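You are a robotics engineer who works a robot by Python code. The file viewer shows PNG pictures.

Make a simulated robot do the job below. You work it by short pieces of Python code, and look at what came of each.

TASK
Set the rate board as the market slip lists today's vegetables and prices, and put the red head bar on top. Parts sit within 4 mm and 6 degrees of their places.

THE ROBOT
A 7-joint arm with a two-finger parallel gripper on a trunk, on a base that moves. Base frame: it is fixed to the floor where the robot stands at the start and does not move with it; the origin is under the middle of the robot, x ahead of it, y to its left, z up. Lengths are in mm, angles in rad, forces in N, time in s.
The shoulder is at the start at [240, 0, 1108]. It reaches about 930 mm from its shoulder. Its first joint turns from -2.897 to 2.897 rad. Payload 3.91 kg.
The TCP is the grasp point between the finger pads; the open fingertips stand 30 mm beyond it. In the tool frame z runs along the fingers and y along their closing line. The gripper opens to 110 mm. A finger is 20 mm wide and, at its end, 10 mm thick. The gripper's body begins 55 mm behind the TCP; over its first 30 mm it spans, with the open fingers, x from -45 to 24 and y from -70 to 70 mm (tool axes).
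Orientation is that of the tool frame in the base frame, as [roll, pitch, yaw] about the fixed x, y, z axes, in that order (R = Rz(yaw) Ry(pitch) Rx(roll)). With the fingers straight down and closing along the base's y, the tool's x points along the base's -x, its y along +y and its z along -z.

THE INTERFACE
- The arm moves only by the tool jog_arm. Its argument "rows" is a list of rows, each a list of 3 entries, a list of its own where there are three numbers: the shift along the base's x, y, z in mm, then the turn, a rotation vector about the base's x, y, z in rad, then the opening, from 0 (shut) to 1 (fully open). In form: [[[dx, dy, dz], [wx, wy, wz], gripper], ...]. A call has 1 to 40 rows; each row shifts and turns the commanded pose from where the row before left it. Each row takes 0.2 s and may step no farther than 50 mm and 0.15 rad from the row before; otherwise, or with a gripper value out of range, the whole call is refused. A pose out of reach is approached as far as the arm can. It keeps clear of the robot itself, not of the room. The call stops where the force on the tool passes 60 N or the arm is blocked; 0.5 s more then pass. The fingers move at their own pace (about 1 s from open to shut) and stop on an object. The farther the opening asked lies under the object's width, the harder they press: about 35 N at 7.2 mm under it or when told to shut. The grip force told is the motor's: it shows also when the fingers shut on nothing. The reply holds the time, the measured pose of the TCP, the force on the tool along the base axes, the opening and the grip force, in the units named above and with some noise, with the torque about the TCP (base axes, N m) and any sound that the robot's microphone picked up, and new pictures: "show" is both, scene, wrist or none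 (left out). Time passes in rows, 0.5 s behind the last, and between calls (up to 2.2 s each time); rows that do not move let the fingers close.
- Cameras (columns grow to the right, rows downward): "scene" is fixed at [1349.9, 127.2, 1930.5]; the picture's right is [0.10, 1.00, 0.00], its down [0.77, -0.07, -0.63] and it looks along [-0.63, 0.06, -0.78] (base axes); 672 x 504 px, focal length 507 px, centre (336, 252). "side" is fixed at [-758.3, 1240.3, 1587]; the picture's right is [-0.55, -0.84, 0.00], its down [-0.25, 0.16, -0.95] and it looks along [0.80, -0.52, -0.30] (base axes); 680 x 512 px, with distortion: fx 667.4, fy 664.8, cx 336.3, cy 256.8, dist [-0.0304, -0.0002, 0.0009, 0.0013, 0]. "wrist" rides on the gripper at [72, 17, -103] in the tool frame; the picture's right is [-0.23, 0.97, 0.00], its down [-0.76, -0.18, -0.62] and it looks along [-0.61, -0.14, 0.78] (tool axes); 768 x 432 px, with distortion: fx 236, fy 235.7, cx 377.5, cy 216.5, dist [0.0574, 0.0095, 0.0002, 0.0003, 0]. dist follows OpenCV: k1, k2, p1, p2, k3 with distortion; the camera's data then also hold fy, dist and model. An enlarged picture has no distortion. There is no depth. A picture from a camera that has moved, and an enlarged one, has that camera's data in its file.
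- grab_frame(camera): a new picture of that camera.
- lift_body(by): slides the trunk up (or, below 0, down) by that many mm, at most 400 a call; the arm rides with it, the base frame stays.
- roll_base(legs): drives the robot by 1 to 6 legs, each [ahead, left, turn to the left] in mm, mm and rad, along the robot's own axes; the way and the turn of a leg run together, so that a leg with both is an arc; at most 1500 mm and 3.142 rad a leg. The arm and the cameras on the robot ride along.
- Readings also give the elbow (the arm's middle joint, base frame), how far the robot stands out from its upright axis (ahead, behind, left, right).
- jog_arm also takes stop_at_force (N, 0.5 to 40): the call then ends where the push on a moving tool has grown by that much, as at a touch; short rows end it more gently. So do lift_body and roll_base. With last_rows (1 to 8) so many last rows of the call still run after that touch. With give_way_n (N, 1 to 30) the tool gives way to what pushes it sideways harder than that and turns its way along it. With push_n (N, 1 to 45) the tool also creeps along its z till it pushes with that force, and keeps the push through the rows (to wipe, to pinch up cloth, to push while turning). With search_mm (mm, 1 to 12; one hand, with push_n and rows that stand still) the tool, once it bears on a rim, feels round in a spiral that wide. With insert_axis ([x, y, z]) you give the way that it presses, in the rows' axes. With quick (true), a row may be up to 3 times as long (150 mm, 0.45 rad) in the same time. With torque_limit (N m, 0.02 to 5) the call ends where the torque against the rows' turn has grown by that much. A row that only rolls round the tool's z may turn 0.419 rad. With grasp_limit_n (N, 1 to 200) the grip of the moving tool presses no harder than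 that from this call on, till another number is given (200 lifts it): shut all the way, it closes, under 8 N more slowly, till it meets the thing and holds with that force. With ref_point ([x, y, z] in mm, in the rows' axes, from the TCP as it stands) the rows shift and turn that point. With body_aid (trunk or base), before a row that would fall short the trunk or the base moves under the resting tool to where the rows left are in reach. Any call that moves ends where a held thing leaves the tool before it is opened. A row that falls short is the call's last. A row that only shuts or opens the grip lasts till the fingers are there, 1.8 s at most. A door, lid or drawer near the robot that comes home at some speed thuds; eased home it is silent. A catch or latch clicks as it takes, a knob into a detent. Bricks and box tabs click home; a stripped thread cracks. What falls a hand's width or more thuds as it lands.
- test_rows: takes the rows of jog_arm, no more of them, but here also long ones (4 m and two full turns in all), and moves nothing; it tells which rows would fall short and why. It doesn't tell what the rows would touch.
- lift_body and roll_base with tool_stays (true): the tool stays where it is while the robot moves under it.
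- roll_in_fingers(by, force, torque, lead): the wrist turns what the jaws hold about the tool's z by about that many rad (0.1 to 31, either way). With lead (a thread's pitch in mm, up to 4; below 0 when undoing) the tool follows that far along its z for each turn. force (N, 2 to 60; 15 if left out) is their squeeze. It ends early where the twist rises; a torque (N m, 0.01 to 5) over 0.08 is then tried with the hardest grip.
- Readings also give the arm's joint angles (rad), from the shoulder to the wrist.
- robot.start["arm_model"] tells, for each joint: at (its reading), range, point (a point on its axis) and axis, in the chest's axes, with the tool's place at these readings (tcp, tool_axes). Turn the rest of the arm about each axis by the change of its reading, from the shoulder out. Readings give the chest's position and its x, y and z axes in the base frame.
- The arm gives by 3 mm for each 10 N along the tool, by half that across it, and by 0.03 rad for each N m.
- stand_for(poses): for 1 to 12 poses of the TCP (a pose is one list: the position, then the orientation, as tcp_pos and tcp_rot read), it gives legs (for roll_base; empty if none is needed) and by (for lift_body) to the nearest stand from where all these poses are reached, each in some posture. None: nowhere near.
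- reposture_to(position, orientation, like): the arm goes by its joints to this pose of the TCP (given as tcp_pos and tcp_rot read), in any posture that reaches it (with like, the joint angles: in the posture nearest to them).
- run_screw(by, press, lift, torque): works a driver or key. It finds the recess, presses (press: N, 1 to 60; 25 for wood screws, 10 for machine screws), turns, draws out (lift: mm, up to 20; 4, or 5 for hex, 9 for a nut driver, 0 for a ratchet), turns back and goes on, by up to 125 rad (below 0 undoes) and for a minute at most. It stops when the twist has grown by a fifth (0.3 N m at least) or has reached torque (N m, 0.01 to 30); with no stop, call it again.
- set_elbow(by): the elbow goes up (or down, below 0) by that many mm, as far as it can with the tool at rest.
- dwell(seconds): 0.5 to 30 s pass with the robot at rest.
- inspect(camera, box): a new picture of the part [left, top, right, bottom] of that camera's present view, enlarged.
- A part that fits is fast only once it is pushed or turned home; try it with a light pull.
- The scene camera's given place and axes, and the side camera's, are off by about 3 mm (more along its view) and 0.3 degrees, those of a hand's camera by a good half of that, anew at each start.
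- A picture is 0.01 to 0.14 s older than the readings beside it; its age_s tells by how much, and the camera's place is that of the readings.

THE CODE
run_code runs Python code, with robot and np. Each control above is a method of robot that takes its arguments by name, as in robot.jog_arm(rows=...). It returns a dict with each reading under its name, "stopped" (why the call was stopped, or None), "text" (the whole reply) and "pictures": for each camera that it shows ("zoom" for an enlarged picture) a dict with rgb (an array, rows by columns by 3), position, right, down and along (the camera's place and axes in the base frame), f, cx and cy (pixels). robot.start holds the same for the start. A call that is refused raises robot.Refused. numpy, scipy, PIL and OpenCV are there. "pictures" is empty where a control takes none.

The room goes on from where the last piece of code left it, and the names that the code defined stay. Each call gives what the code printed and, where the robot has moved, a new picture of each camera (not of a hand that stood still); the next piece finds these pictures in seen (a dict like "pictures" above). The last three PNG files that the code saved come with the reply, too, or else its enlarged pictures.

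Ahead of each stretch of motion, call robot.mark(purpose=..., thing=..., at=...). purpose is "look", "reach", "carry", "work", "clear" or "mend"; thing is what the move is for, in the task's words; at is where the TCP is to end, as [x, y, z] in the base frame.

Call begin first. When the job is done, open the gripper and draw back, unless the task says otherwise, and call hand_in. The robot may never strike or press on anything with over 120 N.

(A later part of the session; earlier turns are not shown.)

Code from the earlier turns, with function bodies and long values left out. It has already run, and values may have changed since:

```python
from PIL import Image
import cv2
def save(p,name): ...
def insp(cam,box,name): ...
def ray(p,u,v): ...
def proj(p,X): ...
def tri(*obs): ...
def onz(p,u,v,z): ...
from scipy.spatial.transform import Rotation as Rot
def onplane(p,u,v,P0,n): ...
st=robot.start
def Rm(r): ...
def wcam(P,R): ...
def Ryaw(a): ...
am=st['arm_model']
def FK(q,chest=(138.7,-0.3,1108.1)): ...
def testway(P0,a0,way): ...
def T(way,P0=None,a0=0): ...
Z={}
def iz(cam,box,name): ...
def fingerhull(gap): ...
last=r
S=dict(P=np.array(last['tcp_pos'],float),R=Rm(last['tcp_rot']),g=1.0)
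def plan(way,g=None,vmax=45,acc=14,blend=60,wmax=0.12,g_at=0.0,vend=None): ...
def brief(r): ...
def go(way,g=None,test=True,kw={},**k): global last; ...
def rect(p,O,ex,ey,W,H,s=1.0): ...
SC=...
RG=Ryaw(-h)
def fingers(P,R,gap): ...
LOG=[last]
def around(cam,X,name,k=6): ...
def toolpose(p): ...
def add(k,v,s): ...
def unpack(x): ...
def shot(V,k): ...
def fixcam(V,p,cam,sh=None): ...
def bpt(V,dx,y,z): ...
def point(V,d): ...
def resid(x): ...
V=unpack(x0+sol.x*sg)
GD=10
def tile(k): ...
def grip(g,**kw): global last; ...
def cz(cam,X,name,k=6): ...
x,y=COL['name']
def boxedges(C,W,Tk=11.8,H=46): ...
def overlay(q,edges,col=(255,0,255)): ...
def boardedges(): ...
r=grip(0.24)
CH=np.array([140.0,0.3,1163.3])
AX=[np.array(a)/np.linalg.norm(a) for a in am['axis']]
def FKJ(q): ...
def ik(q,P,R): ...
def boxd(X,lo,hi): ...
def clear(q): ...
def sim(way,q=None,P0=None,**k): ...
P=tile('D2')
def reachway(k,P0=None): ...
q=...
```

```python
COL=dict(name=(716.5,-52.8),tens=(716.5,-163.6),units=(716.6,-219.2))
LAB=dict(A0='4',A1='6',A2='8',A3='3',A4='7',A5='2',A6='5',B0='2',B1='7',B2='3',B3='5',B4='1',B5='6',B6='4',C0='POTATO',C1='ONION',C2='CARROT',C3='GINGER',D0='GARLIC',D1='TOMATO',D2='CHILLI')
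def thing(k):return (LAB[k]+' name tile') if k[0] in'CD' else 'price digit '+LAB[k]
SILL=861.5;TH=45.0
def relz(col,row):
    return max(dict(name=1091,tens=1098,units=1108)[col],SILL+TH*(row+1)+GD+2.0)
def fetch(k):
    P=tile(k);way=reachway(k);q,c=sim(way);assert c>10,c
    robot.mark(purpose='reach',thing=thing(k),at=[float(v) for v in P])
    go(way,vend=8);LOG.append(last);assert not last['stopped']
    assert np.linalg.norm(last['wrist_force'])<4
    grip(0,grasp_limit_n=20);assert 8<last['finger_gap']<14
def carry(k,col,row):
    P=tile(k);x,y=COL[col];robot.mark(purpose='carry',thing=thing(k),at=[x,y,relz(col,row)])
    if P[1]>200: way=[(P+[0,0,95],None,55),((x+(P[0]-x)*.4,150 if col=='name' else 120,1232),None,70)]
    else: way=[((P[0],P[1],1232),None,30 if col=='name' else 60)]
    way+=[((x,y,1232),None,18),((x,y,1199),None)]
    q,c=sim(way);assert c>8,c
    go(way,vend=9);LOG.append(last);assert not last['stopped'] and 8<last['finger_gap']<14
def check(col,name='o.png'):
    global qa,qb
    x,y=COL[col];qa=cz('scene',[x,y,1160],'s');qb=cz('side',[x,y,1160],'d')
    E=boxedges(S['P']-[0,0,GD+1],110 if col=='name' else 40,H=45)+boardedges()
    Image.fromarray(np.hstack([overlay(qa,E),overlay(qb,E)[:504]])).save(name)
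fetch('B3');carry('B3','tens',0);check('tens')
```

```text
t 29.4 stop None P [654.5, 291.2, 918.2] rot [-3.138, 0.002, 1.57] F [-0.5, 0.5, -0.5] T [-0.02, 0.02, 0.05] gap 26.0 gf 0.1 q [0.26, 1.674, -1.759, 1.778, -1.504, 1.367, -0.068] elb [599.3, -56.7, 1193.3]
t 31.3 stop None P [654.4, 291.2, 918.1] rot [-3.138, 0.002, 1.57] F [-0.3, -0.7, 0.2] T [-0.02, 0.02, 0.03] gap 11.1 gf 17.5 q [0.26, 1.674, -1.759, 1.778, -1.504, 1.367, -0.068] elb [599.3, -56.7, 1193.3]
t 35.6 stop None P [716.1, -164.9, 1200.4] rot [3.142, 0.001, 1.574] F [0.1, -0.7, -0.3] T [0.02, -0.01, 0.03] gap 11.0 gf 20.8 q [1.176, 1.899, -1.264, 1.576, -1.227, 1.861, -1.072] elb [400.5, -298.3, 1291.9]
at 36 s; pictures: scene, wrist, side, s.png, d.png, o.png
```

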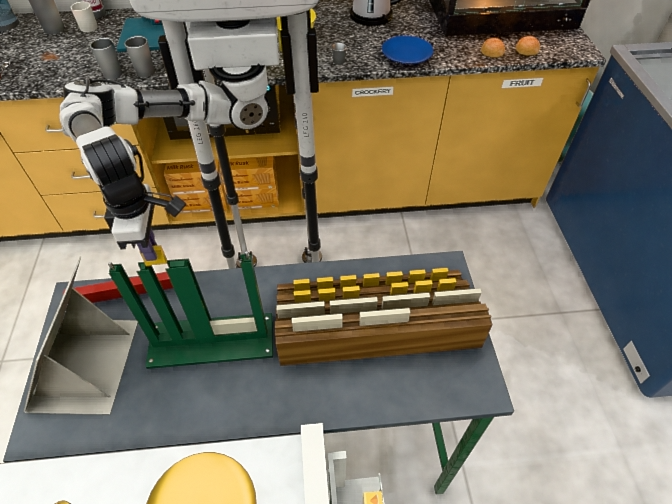

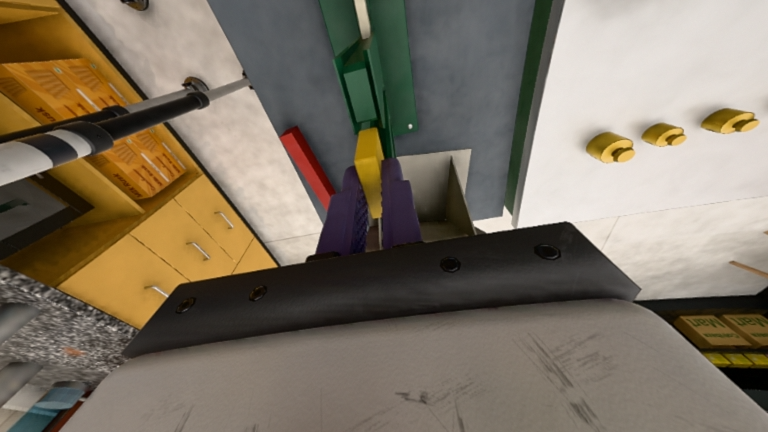

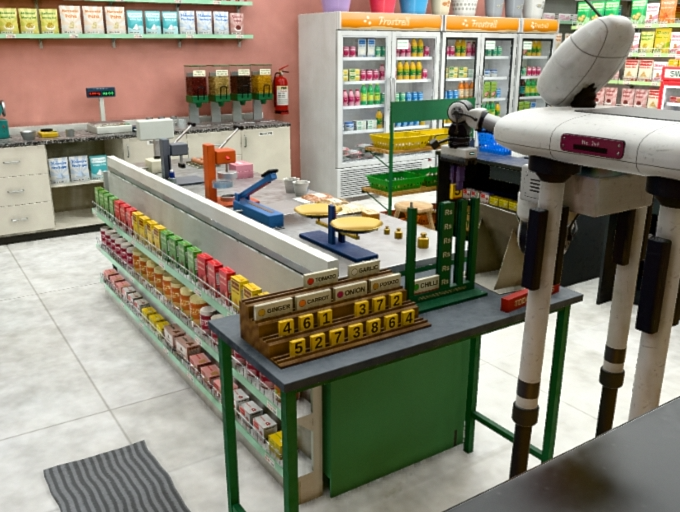

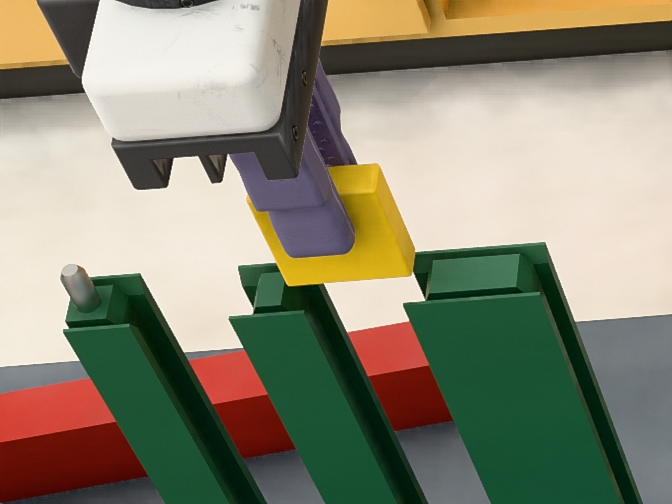

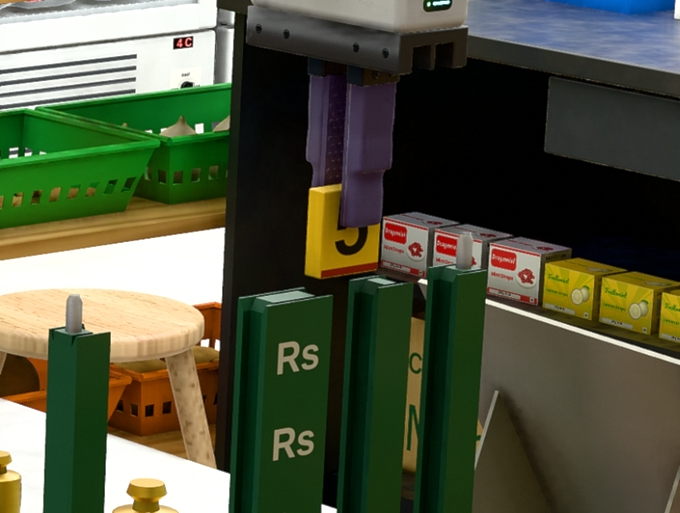

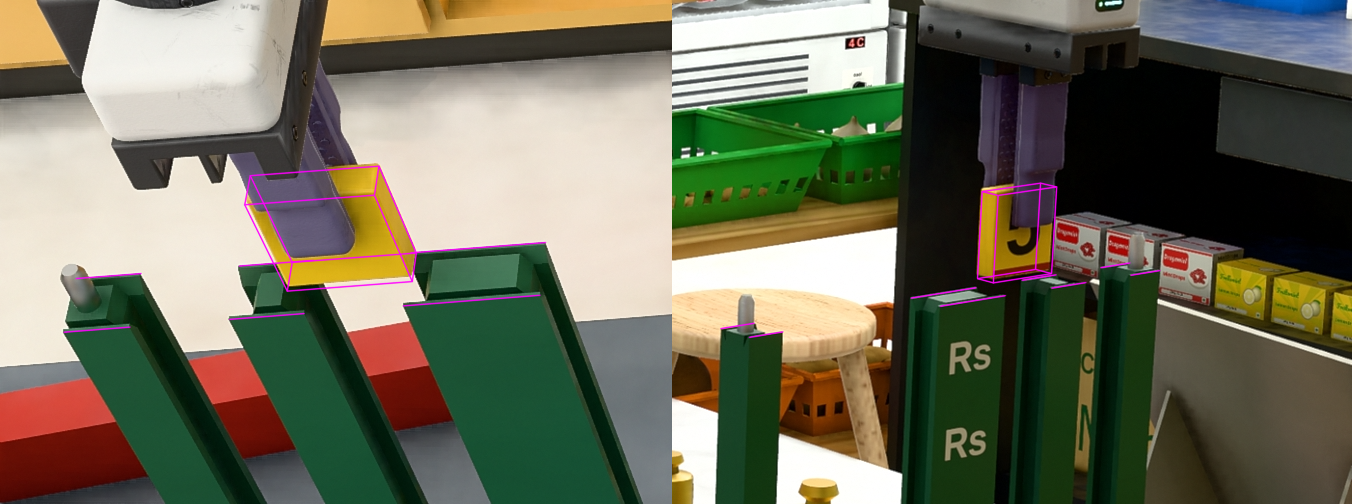

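```python
from scipy.ndimage import gaussian_filter,map_coordinates
TH=44.0
def measure(col):
    W=(110 if col=='name' else 40)/2-.2;t=5.8;C=S['P']-[0,0,GD]
    ed=[(qa,(t,-W+3,-TH),(t,W-3,-TH)),(qa,(t,-W,-20),(t,-W,-TH+3)),(qa,(-t,W,-3),(-t,W,-TH+6)),(qa,(-t,W-9,0),(-t,W-2,0)),
        (qb,(t,W,-3),(t,W,-TH+3)),(qb,(-t,-W+3,-TH),(-t,W-3,-TH)),(qb,(-t,-W,-25),(-t,-W,-TH+5)),(qb,(t,W-1,0),(t,W-8,0))]
    g=np.arange(-3,3.01,.25);D=np.stack(np.meshgrid(g,g,g,indexing='ij'),-1).reshape(-1,3);sc=np.zeros(len(D));info=[]
    for q,A,B in ed:
        A=C+A;B=C+B;uv=proj(q,A+(B-A)*np.linspace(0,1,25)[:,None]);d=uv[-1]-uv[0];nn=np.array([-d[1],d[0]])/np.linalg.norm(d)
        M=(A+B)/2;J=np.array([(proj(q,M+e_)-proj(q,M))[0]@nn for e_ in np.eye(3)])
        s_=np.arange(-20,20.01,.25);pp=uv[:,None]+s_[None,:,None]*nn
        pr=np.stack([map_coordinates(gaussian_filter(q['rgb'][...,ch].astype(float),.8),[pp[...,1],pp[...,0]],order=1) for ch in range(3)],-1)
        gr=np.linalg.norm(np.gradient(pr,axis=1),axis=-1).mean(0);gr=gaussian_filter(gr,2);gr/=gr.max()
        sc+=np.interp(D@J,s_,gr)
    i=sc.argmax();print('held tile offset',D[i],'score',round(sc[i]/len(ed),2));return D[i],sc[i]/len(ed)
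def insert(k,col,row,corr=None):
    x,y=COL[col];z=relz(col,row)
    if corr is None:
        d,s_=measure(col);assert s_>0.6 and np.abs(d).max()<2.9
        corr=-np.clip(d*[0.4,0.7,0],-1.5,1.5)
    x+=corr[0];y+=corr[1]
    go([((x,y,1194),None,3),((x,y,z),None)],vmax=10,acc=5,kw=dict(stop_at_force=8));LOG.append(last)
    assert not last['stopped'] and 8<last['finger_gap']<14
    robot.mark(purpose='clear',thing=thing(k),at=[float(x),float(y),1215])
    r=grip(0.24);print('heard',r.get('heard'))
def boardpic(name='b'):return cz('side',[716,-118,1000],name,4.5)
insert('B3','tens',0);boardpic()
fetch('A3');carry('A3','units',0);check('units');measure('units');boardpic()
```

```text
held tile offset [0.25 0.75 0.75] score 0.89
t 40.1 stop None P [716.1, -165.6, 1097.2] rot [3.142, 0.001, 1.572] F [0.7, 0.0, -0.6] T [0.01, -0.02, -0.02] gap 11.0 gf 20.7 q [1.22, 1.765, -1.382, 1.726, -1.349, 1.723, -1.03] elb [393.5, -317.5, 1240.3]
t 40.9 stop None P [716.1, -165.6, 1097.1] rot [3.142, 0.001, 1.572] F [0.8, 0.4, -0.3] T [0.02, 0.02, -0.04] gap 25.8 gf 0.1 q [1.22, 1.765, -1.382, 1.726, -1.349, 1.723, -1.03] elb [393.5, -317.5, 1240.3]
heard thud
t 45.9 stop None P [593.3, 292.2, 881.3] rot [3.142, 0.001, 1.574] F [0.8, 0.2, 0.3] T [0.0, 0.01, -0.01] gap 25.8 gf 0.1 q [0.241, 1.684, -1.855, 1.941, -1.566, 1.265, 0.112] elb [597.6, -54.8, 1192.6]
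t 48.4 stop None P [594.9, 292.0, 882.7] rot [3.135, -0.003, 1.571] F [5.3, -0.2, 0.1] T [-0.01, -0.2, 0.01] gap 11.4 gf 16.8 q [0.243, 1.686, -1.855, 1.943, -1.573, 1.264, 0.115] elb [596.3, -52.8, 1196.1]
t 53.0 stop None P [715.6, -221.4, 1199.7] rot [-3.139, 0.0, 1.573] F [-0.3, -0.3, 0.1] T [-0.01, 0.0, 0.0] gap 10.8 gf 20.8 q [1.236, 1.92, -1.312, 1.489, -1.232, 1.843, -1.227] elb [380.9, -303.7, 1297.6]
held tile offset [ 1.5  -2.    2.75] score 0.96
at 53 s; pictures: scene, wrist, side, d.png, o.png, b.png
```

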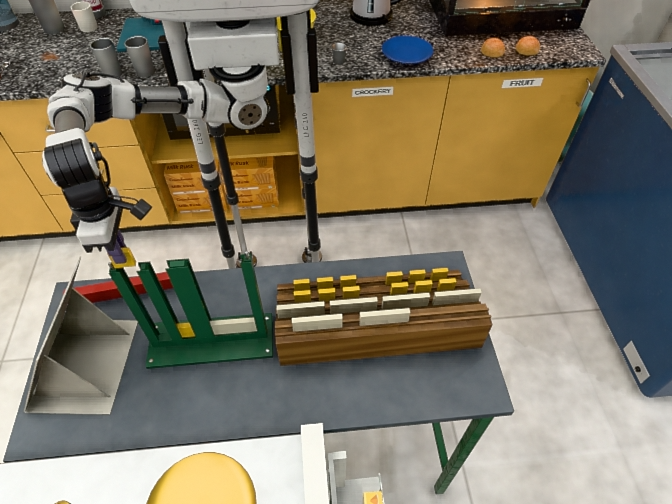

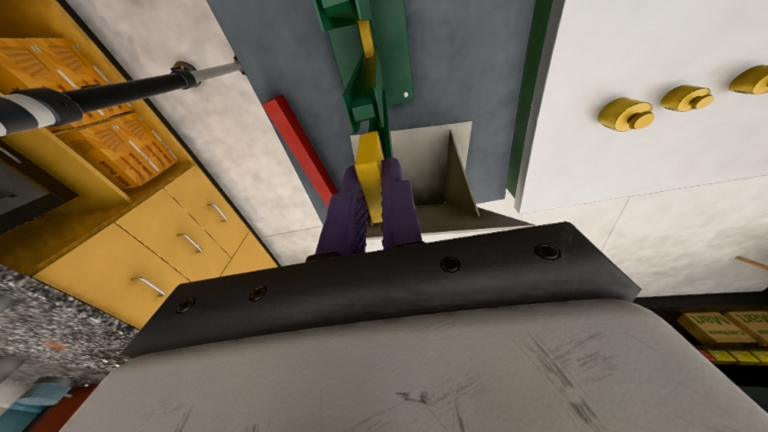

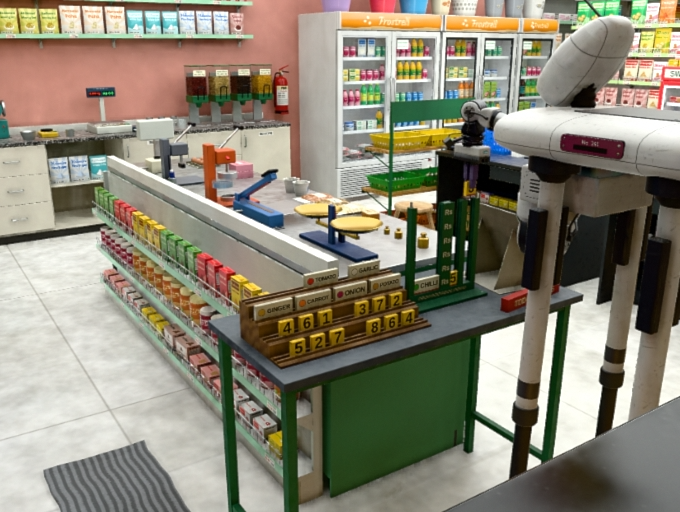

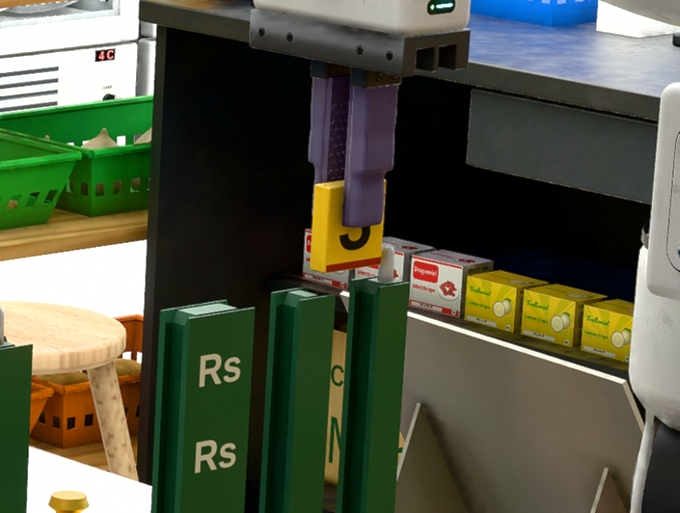

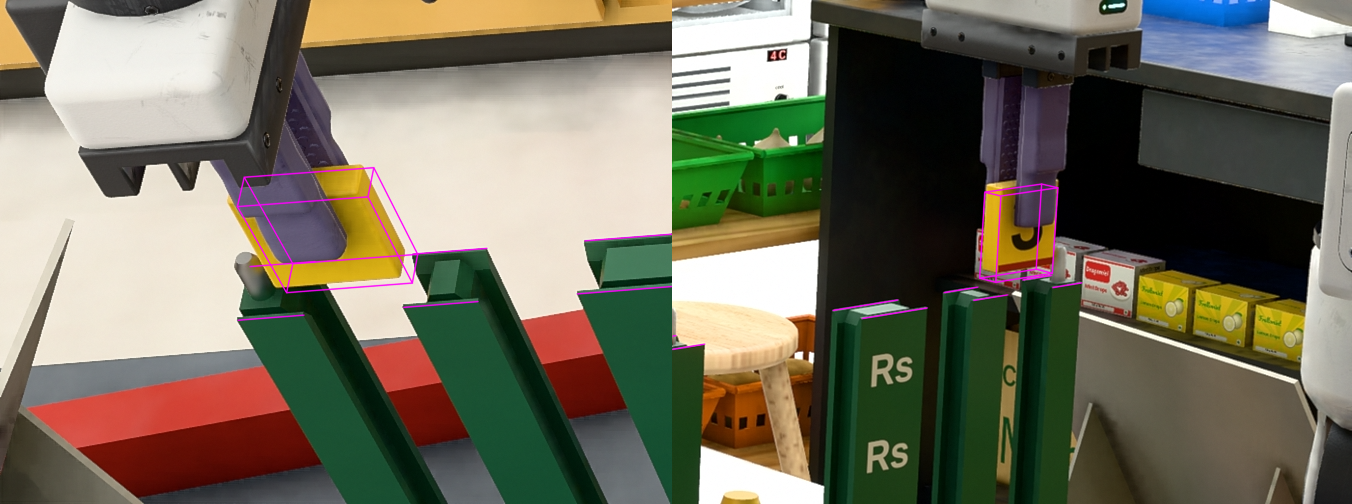

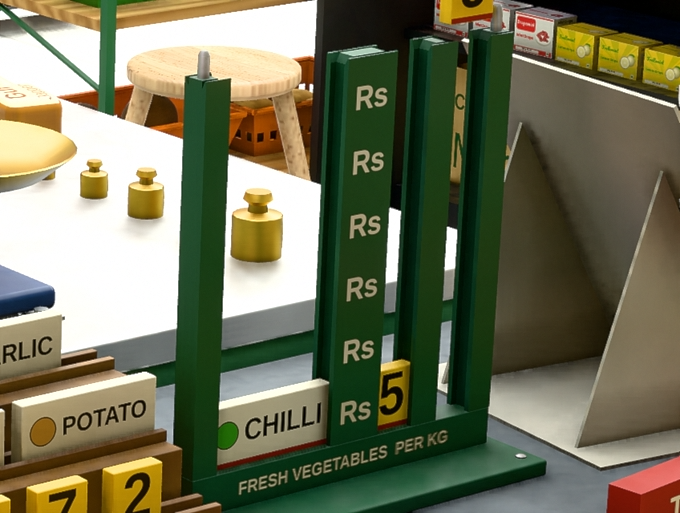

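```python
insert('A3','units',0,corr=(-0.9,1.7))
fetch('C3');carry('C3','name',1);check('name');measure('name');boardpic()
```

```text
t 57.1 stop None P [715.6, -219.9, 1107.0] rot [-3.139, -0.002, 1.573] F [-0.2, 3.3, 0.6] T [0.06, -0.02, -0.01] gap 10.8 gf 20.8 q [1.276, 1.799, -1.407, 1.634, -1.328, 1.717, -1.18] elb [375.7, -323.5, 1251.0]
t 57.9 stop None P [715.0, -220.3, 1108.0] rot [-3.139, -0.002, 1.573] F [0.5, -0.1, 0.0] T [-0.04, -0.01, -0.04] gap 26.0 gf 0.1 q [1.278, 1.798, -1.407, 1.632, -1.33, 1.717, -1.182] elb [373.6, -325.6, 1249.8]
heard thud
t 63.1 stop None P [709.8, 476.4, 951.7] rot [-3.141, 0.0, 1.573] F [-0.8, 0.5, 0.0] T [0.02, 0.03, 0.0] gap 26.0 gf 0.1 q [-0.316, 1.66, -1.768, 0.97, -1.384, 1.461, -0.305] elb [571.8, 145.4, 1190.7]
t 64.4 stop None P [712.1, 475.6, 951.6] rot [3.138, -0.002, 1.572] F [3.0, -0.1, 0.6] T [0.0, -0.12, -0.02] gap 11.1 gf 18.4 q [-0.314, 1.662, -1.77, 0.976, -1.388, 1.456, -0.3] elb [570.0, 142.1, 1188.3]
t 68.6 stop None P [716.0, -54.8, 1198.6] rot [-3.141, -0.002, 1.573] F [-0.2, 0.4, -1.0] T [0.03, 0.01, 0.0] gap 11.0 gf 18.0 q [1.023, 1.92, -1.253, 1.672, -1.178, 1.831, -0.815] elb [441.4, -267.4, 1295.9]
held tile offset [-0.5  -2.5  -0.75] score 0.88
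at 69 s; pictures: scene, wrist, side, d.png, o.png, b.png
```

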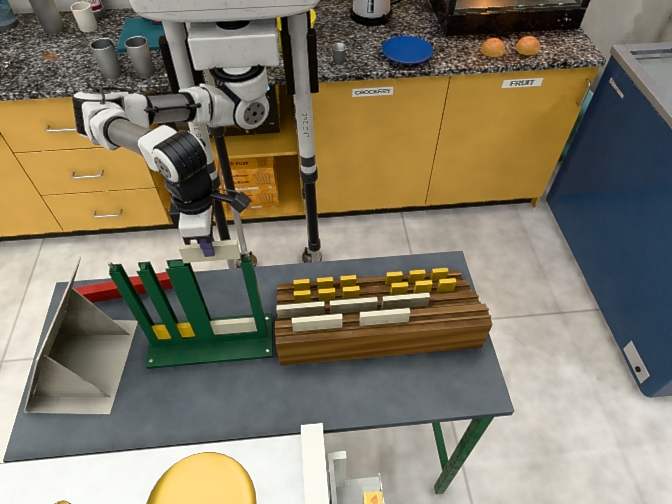

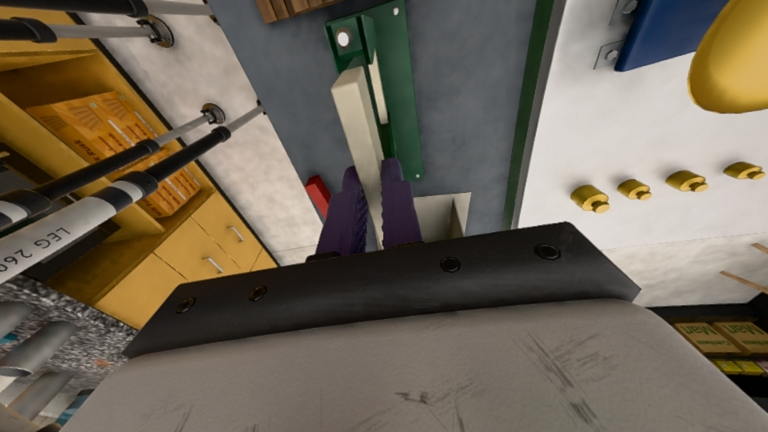

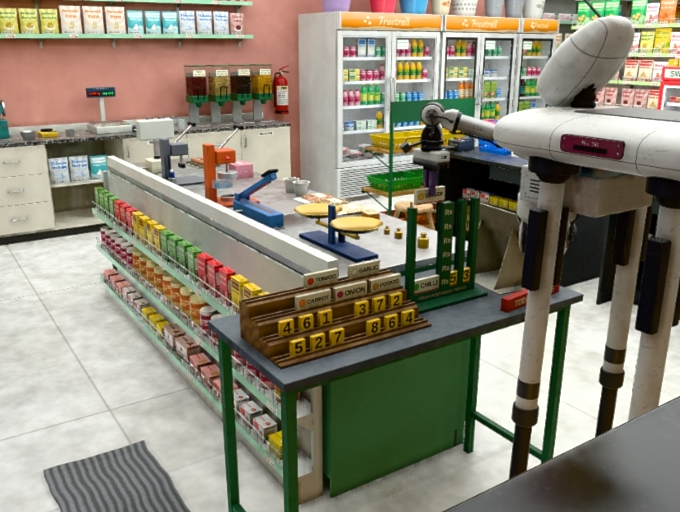

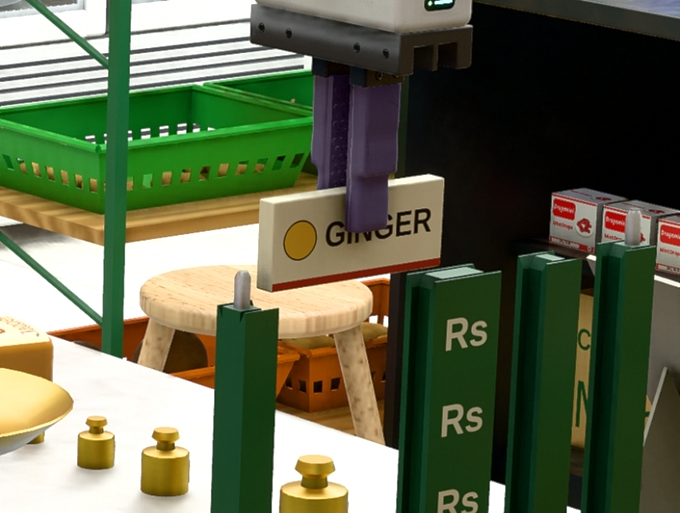

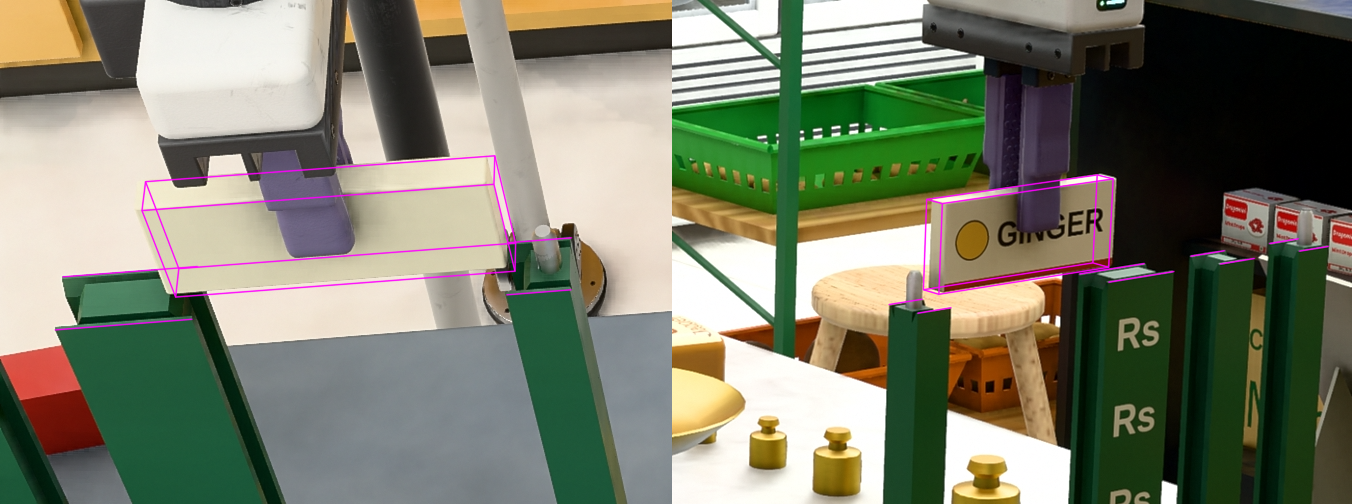

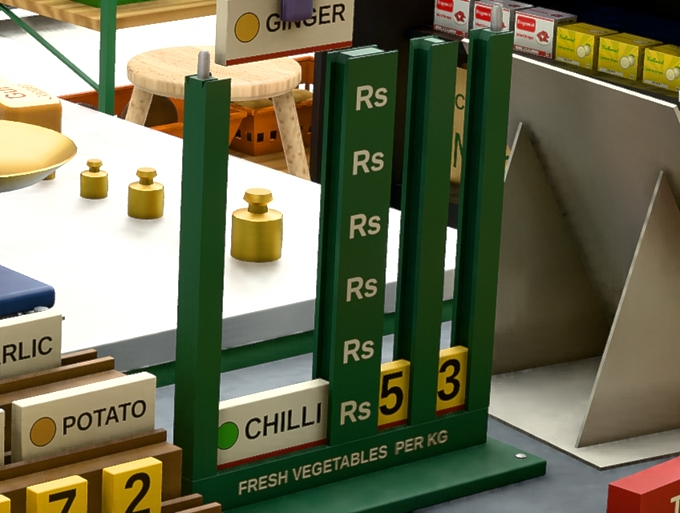

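```python
def auto(k,col,row):
    check(col);d,s_=measure(col);assert s_>0.7 and np.abs(d[:2]).max()<2.9
    insert(k,col,row,corr=(-0.6*d[0],-d[1]))
insert('C3','name',1,corr=(0.3,2.5))
fetch('B5');carry('B5','tens',1);auto('B5','tens',1)
fetch('B6');carry('B6','units',1);check('units');measure('units');boardpic()
```

```text
t 73.5 stop None P [716.0, -52.2, 1090.4] rot [-3.141, -0.002, 1.573] F [-0.5, 0.1, 0.4] T [-0.04, 0.01, -0.03] gap 11.0 gf 18.4 q [1.049, 1.785, -1.395, 1.824, -1.318, 1.682, -0.764] elb [444.1, -286.0, 1245.5]
t 74.2 stop None P [716.0, -52.2, 1090.4] rot [-3.141, -0.002, 1.573] F [-0.1, -0.2, 0.1] T [-0.04, 0.02, -0.04] gap 26.2 gf 0.1 q [1.049, 1.785, -1.395, 1.824, -1.318, 1.682, -0.764] elb [444.1, -286.0, 1245.5]
heard thud
t 79.0 stop None P [652.9, 414.6, 917.6] rot [-3.141, 0.0, 1.573] F [0.4, -0.3, 0.7] T [0.0, 0.02, 0.02] gap 26.2 gf 0.1 q [-0.075, 1.646, -1.765, 1.449, -1.473, 1.388, -0.065] elb [594.9, 60.0, 1182.1]
t 80.9 stop None P [652.7, 414.3, 917.8] rot [3.141, -0.002, 1.573] F [-1.2, 0.1, -0.1] T [0.0, -0.04, -0.01] gap 11.2 gf 17.1 q [-0.073, 1.646, -1.765, 1.45, -1.473, 1.388, -0.065] elb [594.9, 60.0, 1182.1]
t 85.5 stop None P [718.0, -163.4, 1197.9] rot [3.141, -0.002, 1.573] F [-0.4, 0.7, -0.2] T [0.02, 0.0, -0.01] gap 11.1 gf 20.8 q [1.182, 1.915, -1.283, 1.574, -1.21, 1.84, -1.079] elb [395.9, -297.7, 1293.4]
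held tile offset [ 1.   -1.75 -0.75] score 0.89
t 90.0 stop None P [715.7, -164.2, 1099.7] rot [3.137, -0.004, 1.569] F [1.3, 0.3, 0.5] T [0.03, -0.02, 0.02] gap 11.1 gf 20.5 q [1.223, 1.787, -1.396, 1.73, -1.328, 1.702, -1.03] elb [392.6, -319.4, 1247.8]
t 90.8 stop None P [715.5, -164.3, 1099.6] rot [3.139, -0.004, 1.569] F [-0.8, -0.5, 0.2] T [-0.04, 0.0, 0.02] gap 25.7 gf 0.1 q [1.223, 1.785, -1.396, 1.73, -1.328, 1.702, -1.03] elb [392.6, -319.4, 1247.8]
heard None
t 95.8 stop None P [654.1, 470.0, 918.1] rot [3.14, -0.002, 1.571] F [-0.8, 0.6, -0.9] T [-0.02, 0.01, 0.01] gap 25.7 gf 0.0 q [-0.243, 1.623, -1.761, 1.232, -1.457, 1.41, -0.11] elb [583.5, 121.2, 1175.1]
t 97.3 stop None P [654.0, 470.0, 918.1] rot [3.14, -0.002, 1.571] F [-0.2, -0.2, 0.5] T [0.03, 0.0, 0.04] gap 11.1 gf 16.2 q [-0.243, 1.623, -1.759, 1.232, -1.457, 1.41, -0.108] elb [583.5, 121.2, 1175.1]
t 102.4 stop None P [715.9, -218.3, 1200.2] rot [3.14, -0.003, 1.571] F [-0.3, -0.5, 0.6] T [0.01, -0.02, -0.01] gap 11.0 gf 21.4 q [1.23, 1.892, -1.283, 1.494, -1.258, 1.869, -1.213] elb [384.4, -306.4, 1289.9]
held tile offset [-0.25  1.25  0.25] score 0.94
at 102 s; pictures: scene, wrist, side, d.png, o.png, b.png
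```

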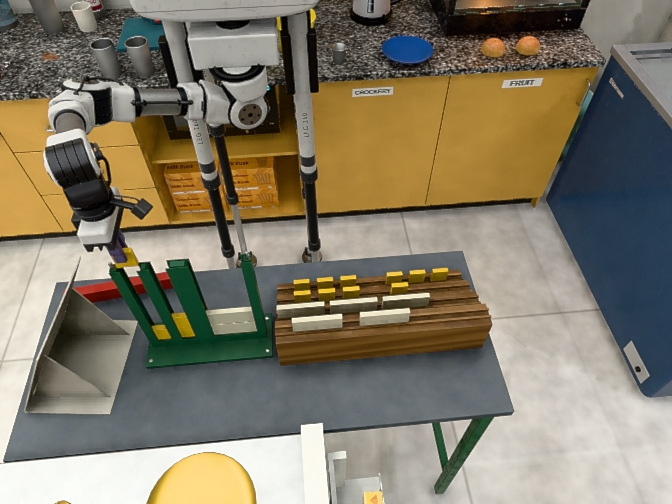

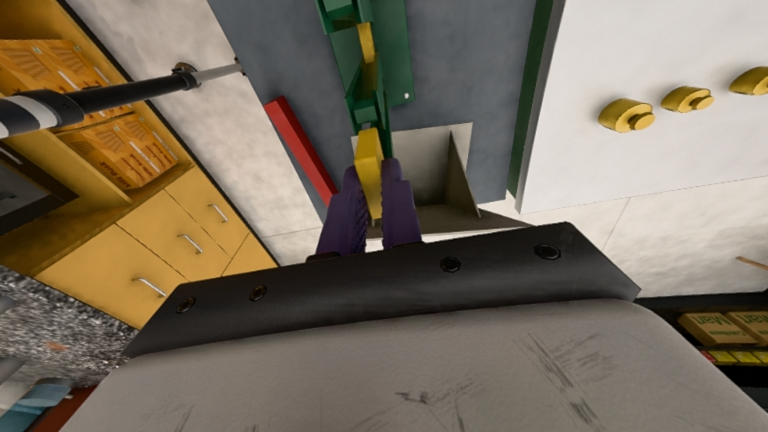

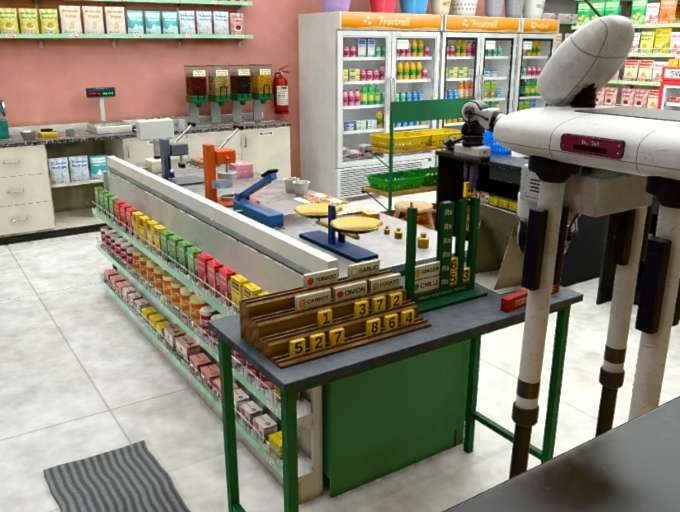

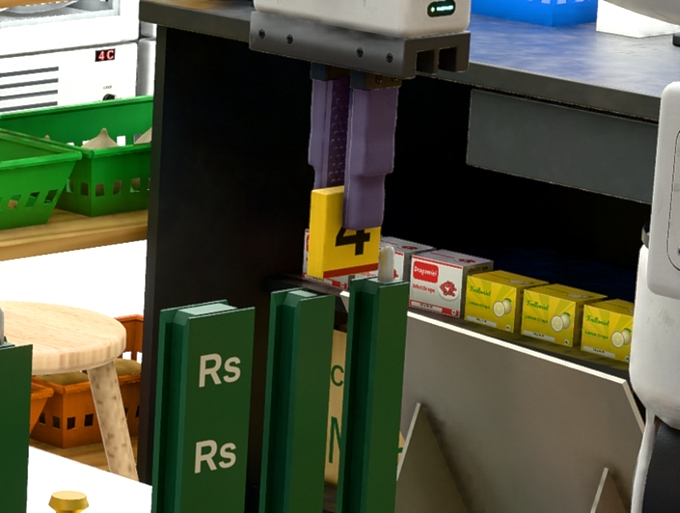

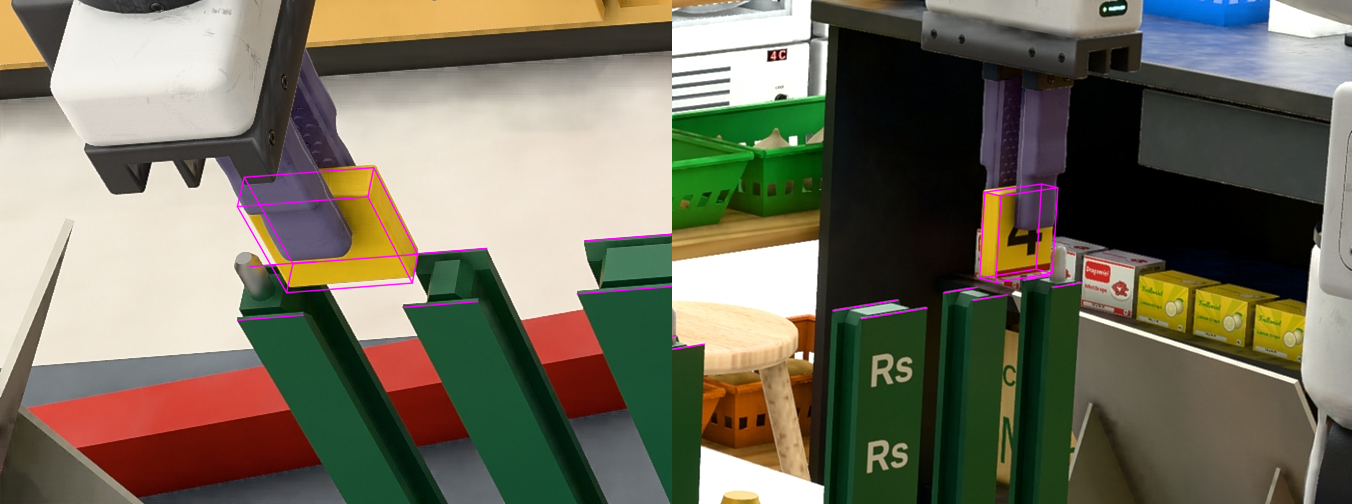

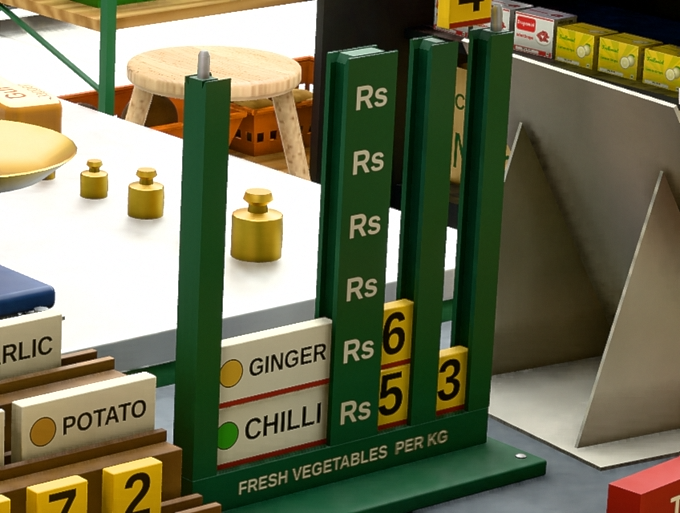

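```python
insert('B6','units',1,corr=(0.2,-1.0))
def swivel(q,dz):
    q=np.array(q,float);pts,R,J=FKJ(q);P=pts[-1];z0=pts[3][2]
    while FKJ(q)[0][3][2]<z0+dz:
        nv=np.linalg.svd(FKJ(q)[2])[2][-1];nv*=np.sign(nv[1]);q=ik(q+nv*0.02,P,R)
    return q
for k in('D0','C0','C1'):
    P=tile(k);way=reachway(k);way[-1]=((P[0],P[1],1060),None);q,c=sim(way);print(k,'hover',round(c),q.round(2))
    for dz in(0,40,60,80,100):
        q2=swivel(q,dz);q3,c=sim([(P,None)],q2,(P[0],P[1],1060));q4,c4=sim([((P[0],P[1],1232),None,30),((716,-52,1232),None)],q3,P);print('  ',dz,round(c),q2.round(2),q4.round(2))
boardpic()
```

```text
t 106.4 stop None P [716.0, -220.8, 1105.2] rot [3.14, -0.003, 1.571] F [0.7, 0.1, -0.3] T [0.0, -0.01, 0.0] gap 11.0 gf 20.6 q [1.272, 1.768, -1.381, 1.634, -1.358, 1.744, -1.173] elb [378.1, -324.9, 1241.3]
t 107.3 stop None P [716.0, -220.8, 1105.2] rot [3.14, -0.003, 1.571] F [-0.5, -0.1, 0.2] T [0.02, 0.01, 0.0] gap 26.1 gf 0.0 q [1.272, 1.768, -1.381, 1.634, -1.358, 1.744, -1.173] elb [378.1, -324.9, 1241.3]
heard thud
D0 hover 51 [ 0.54  1.83 -1.57  1.57 -1.31  1.57 -0.54]
   0 7 [ 0.54  1.83 -1.57  1.57 -1.31  1.57 -0.54] [ 1.01  1.99 -1.24  1.6  -1.12  1.86 -0.84]
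   40 29 [ 0.53  1.97 -1.71  1.57 -1.17  1.44 -0.59] [ 1.06  2.15 -1.38  1.6  -0.98  1.72 -0.92]
   60 40 [ 0.52  2.04 -1.79  1.57 -1.1   1.38 -0.61] [ 1.07  2.23 -1.45  1.6  -0.91  1.65 -0.97]
   80 46 [ 0.5   2.11 -1.87  1.57 -1.01  1.31 -0.65] [ 1.08  2.33 -1.53  1.6  -0.82  1.58 -1.03]
   100 51 [ 0.47  2.18 -1.96  1.57 -0.93  1.25 -0.69] [ 1.08  2.42 -1.63  1.6  -0.72  1.51 -1.1 ]
C0 hover 46 [ 0.72  1.87 -1.53  1.83 -1.28  1.53 -0.46]
   0 -10 [ 0.72  1.87 -1.53  1.83 -1.28  1.53 -0.46] [ 1.01  2.   -1.25  1.6  -1.12  1.85 -0.84]
   40 -3 [ 0.72  2.   -1.64  1.83 -1.17  1.41 -0.51] [ 1.05  2.12 -1.35  1.6  -1.01  1.74 -0.91]
   60 1 [ 0.71  2.06 -1.69  1.83 -1.11  1.35 -0.53] [ 1.06  2.18 -1.4   1.6  -0.95  1.69 -0.94]
   80 6 [ 0.7   2.14 -1.75  1.83 -1.05  1.28 -0.57] [ 1.08  2.25 -1.47  1.6  -0.88  1.63 -0.99]
   100 10 [ 0.68  2.21 -1.82  1.83 -0.98  1.22 -0.61] [ 1.08  2.33 -1.54  1.6  -0.81  1.57 -1.04]
C1 hover 52 [ 0.4   1.88 -1.59  1.67 -1.26  1.52 -0.31]
   0 16 [ 0.4   1.88 -1.59  1.67 -1.26  1.52 -0.31] [ 1.01  1.99 -1.24  1.6  -1.12  1.86 -0.84]
   40 38 [ 0.39  2.02 -1.72  1.67 -1.13  1.39 -0.36] [ 1.05  2.13 -1.36  1.6  -1.    1.73 -0.91]
   60 51 [ 0.38  2.09 -1.79  1.67 -1.06  1.33 -0.4 ] [ 1.07  2.21 -1.43  1.6  -0.92  1.66 -0.96]
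   80 65 [ 0.35  2.16 -1.87  1.67 -0.98  1.26 -0.44] [ 1.08  2.31 -1.52  1.6  -0.83  1.59 -1.02]
   100 79 [ 0.32  2.24 -1.97  1.67 -0.89  1.2  -0.49] [ 1.08  2.42 -1.63  1.6  -0.72  1.51 -1.1 ]
at 107 s; pictures: scene, wrist, side, b.png
```

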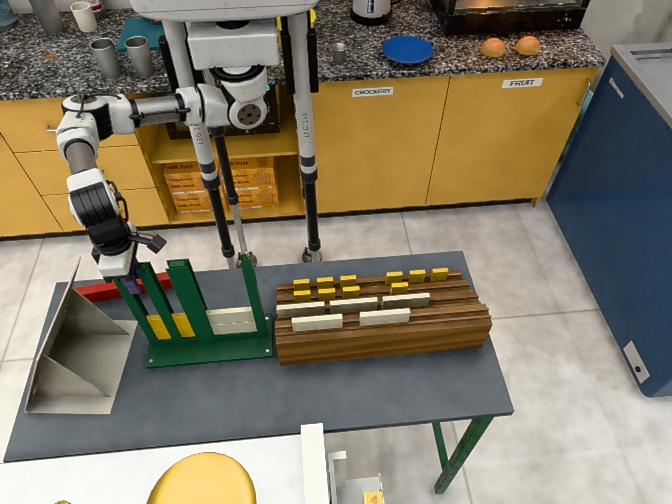

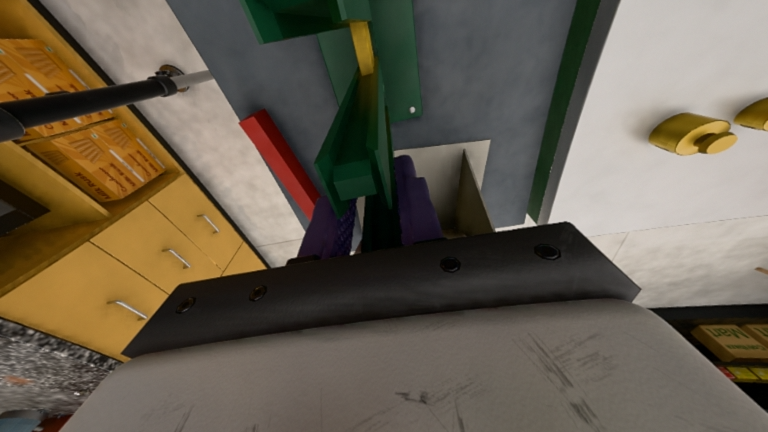

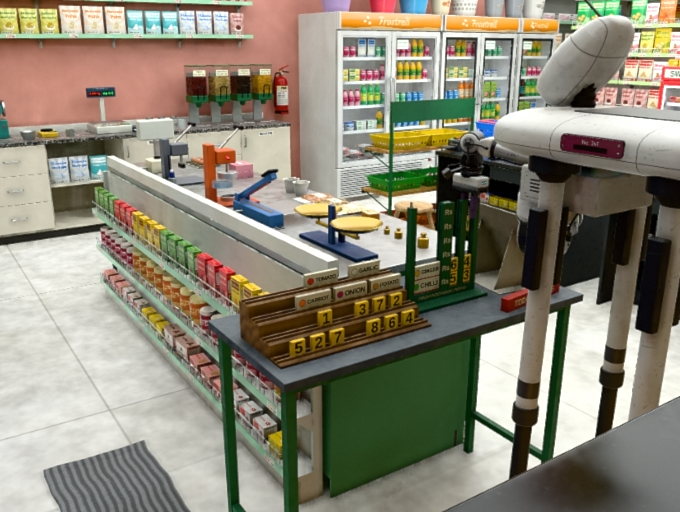

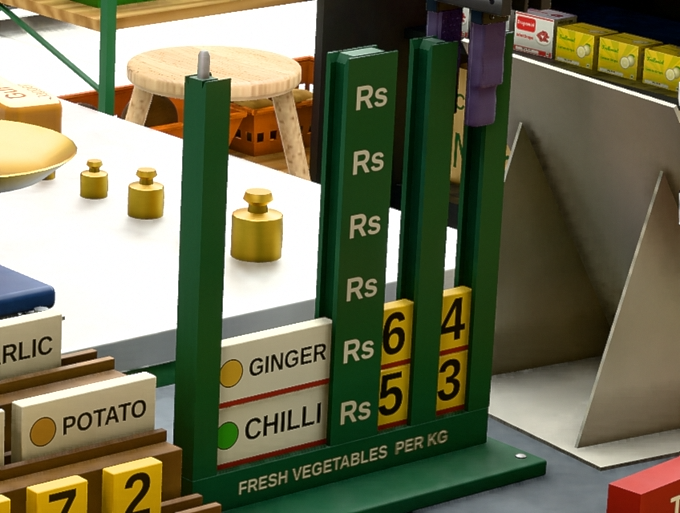

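```python
q0=fixcam(V,robot.start['pictures']['scene'],'scene');pts=FK(st['joint angles'],(140,.3,1108.3))[0]
im=cv2.resize(q0['rgb'][0:200,150:400],None,fx=4,fy=4,interpolation=cv2.INTER_CUBIC)
ax=(pts[4]-pts[5])/np.linalg.norm(pts[4]-pts[5]);u_=np.cross(ax,[0,0,1]);u_/=np.linalg.norm(u_);v_=np.cross(ax,u_)
PROF=[(0,46),(40,40),(80,34),(90,25),(140,25),(190,25),(200,36),(240,40),(300,46),(350,52)]
for d,r_ in PROF:
    C=[pts[5]+ax*d+r_*(np.cos(t)*u_+np.sin(t)*v_) for t in np.linspace(0,6.283,40)]
    uv=((proj(q0,C)-[150,0])*4).astype(np.int32);cv2.polylines(im,[uv],True,(255,0,255),1,cv2.LINE_AA)
Image.fromarray(im).save('arm.png')
q6=fixcam(V,Z['s6'],'scene');print([onplane(q6,*uv,[735,0,0],[1,0,0])-[715.4,-52.5,1091] for uv in[(201,155),(213,195)]])
def clear(q):
    pts=FKJ(q)[0];ax=(pts[4]-pts[5])/np.linalg.norm(pts[4]-pts[5]);u_=np.cross(ax,[0,0,1]);u_/=np.linalg.norm(u_);v_=np.cross(ax,u_)
    d=np.arange(-40,400,8.);r_=np.interp(d,*zip(*PROF));t=np.linspace(0,6.283,24)
    X=(pts[5]+ax*d[:,None,None]+r_[:,None,None]*(np.cos(t)[None,:,None]*u_+np.sin(t)[None,:,None]*v_)).reshape(-1,3)
    return min(boxd(X,[705,-256,820],[727,20,1137]).min(),boxd(X,[712,9,820],[720,17,1155]).min(),boxd(X,[712,-253,820],[720,-245,1155]).min(),boxd(X,[630,-385,820],[880,-345,1082]).min())
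for k in('D0','C0','C1','D1','B0','B1','B2','A0'):
  for off in((0,15,28) if k[0] in'CD' else (0,)):
    P=tile(k)+[0,off,0];q,c=sim([((716,-219,1215),None,35),((P[0],P[1],1215),None,70),(P,None)]);print(k,off,round(c),round(clear(ik(q+np.sign(np.linalg.svd(FKJ(q)[2])[2][-1][1])*-0.15*np.linalg.svd(FKJ(q)[2])[2][-1],P,RG))))
```

```text
[array([ 19.6, -42.9, 100. ]), array([ 19.6, -44.3,  69.3])]
D0 0 26 16
D0 15 29 18
D0 28 32 20
C0 0 7 5
C0 15 19 17
C0 28 25 20
C1 0 38 27
C1 15 40 28
C1 28 41 29
D1 0 42 27
D1 15 45 30
D1 28 47 32
B0 0 39 39
B1 0 58 54
B2 0 53 45
A0 0 84 84
at 107 s; pictures: arm.png
```

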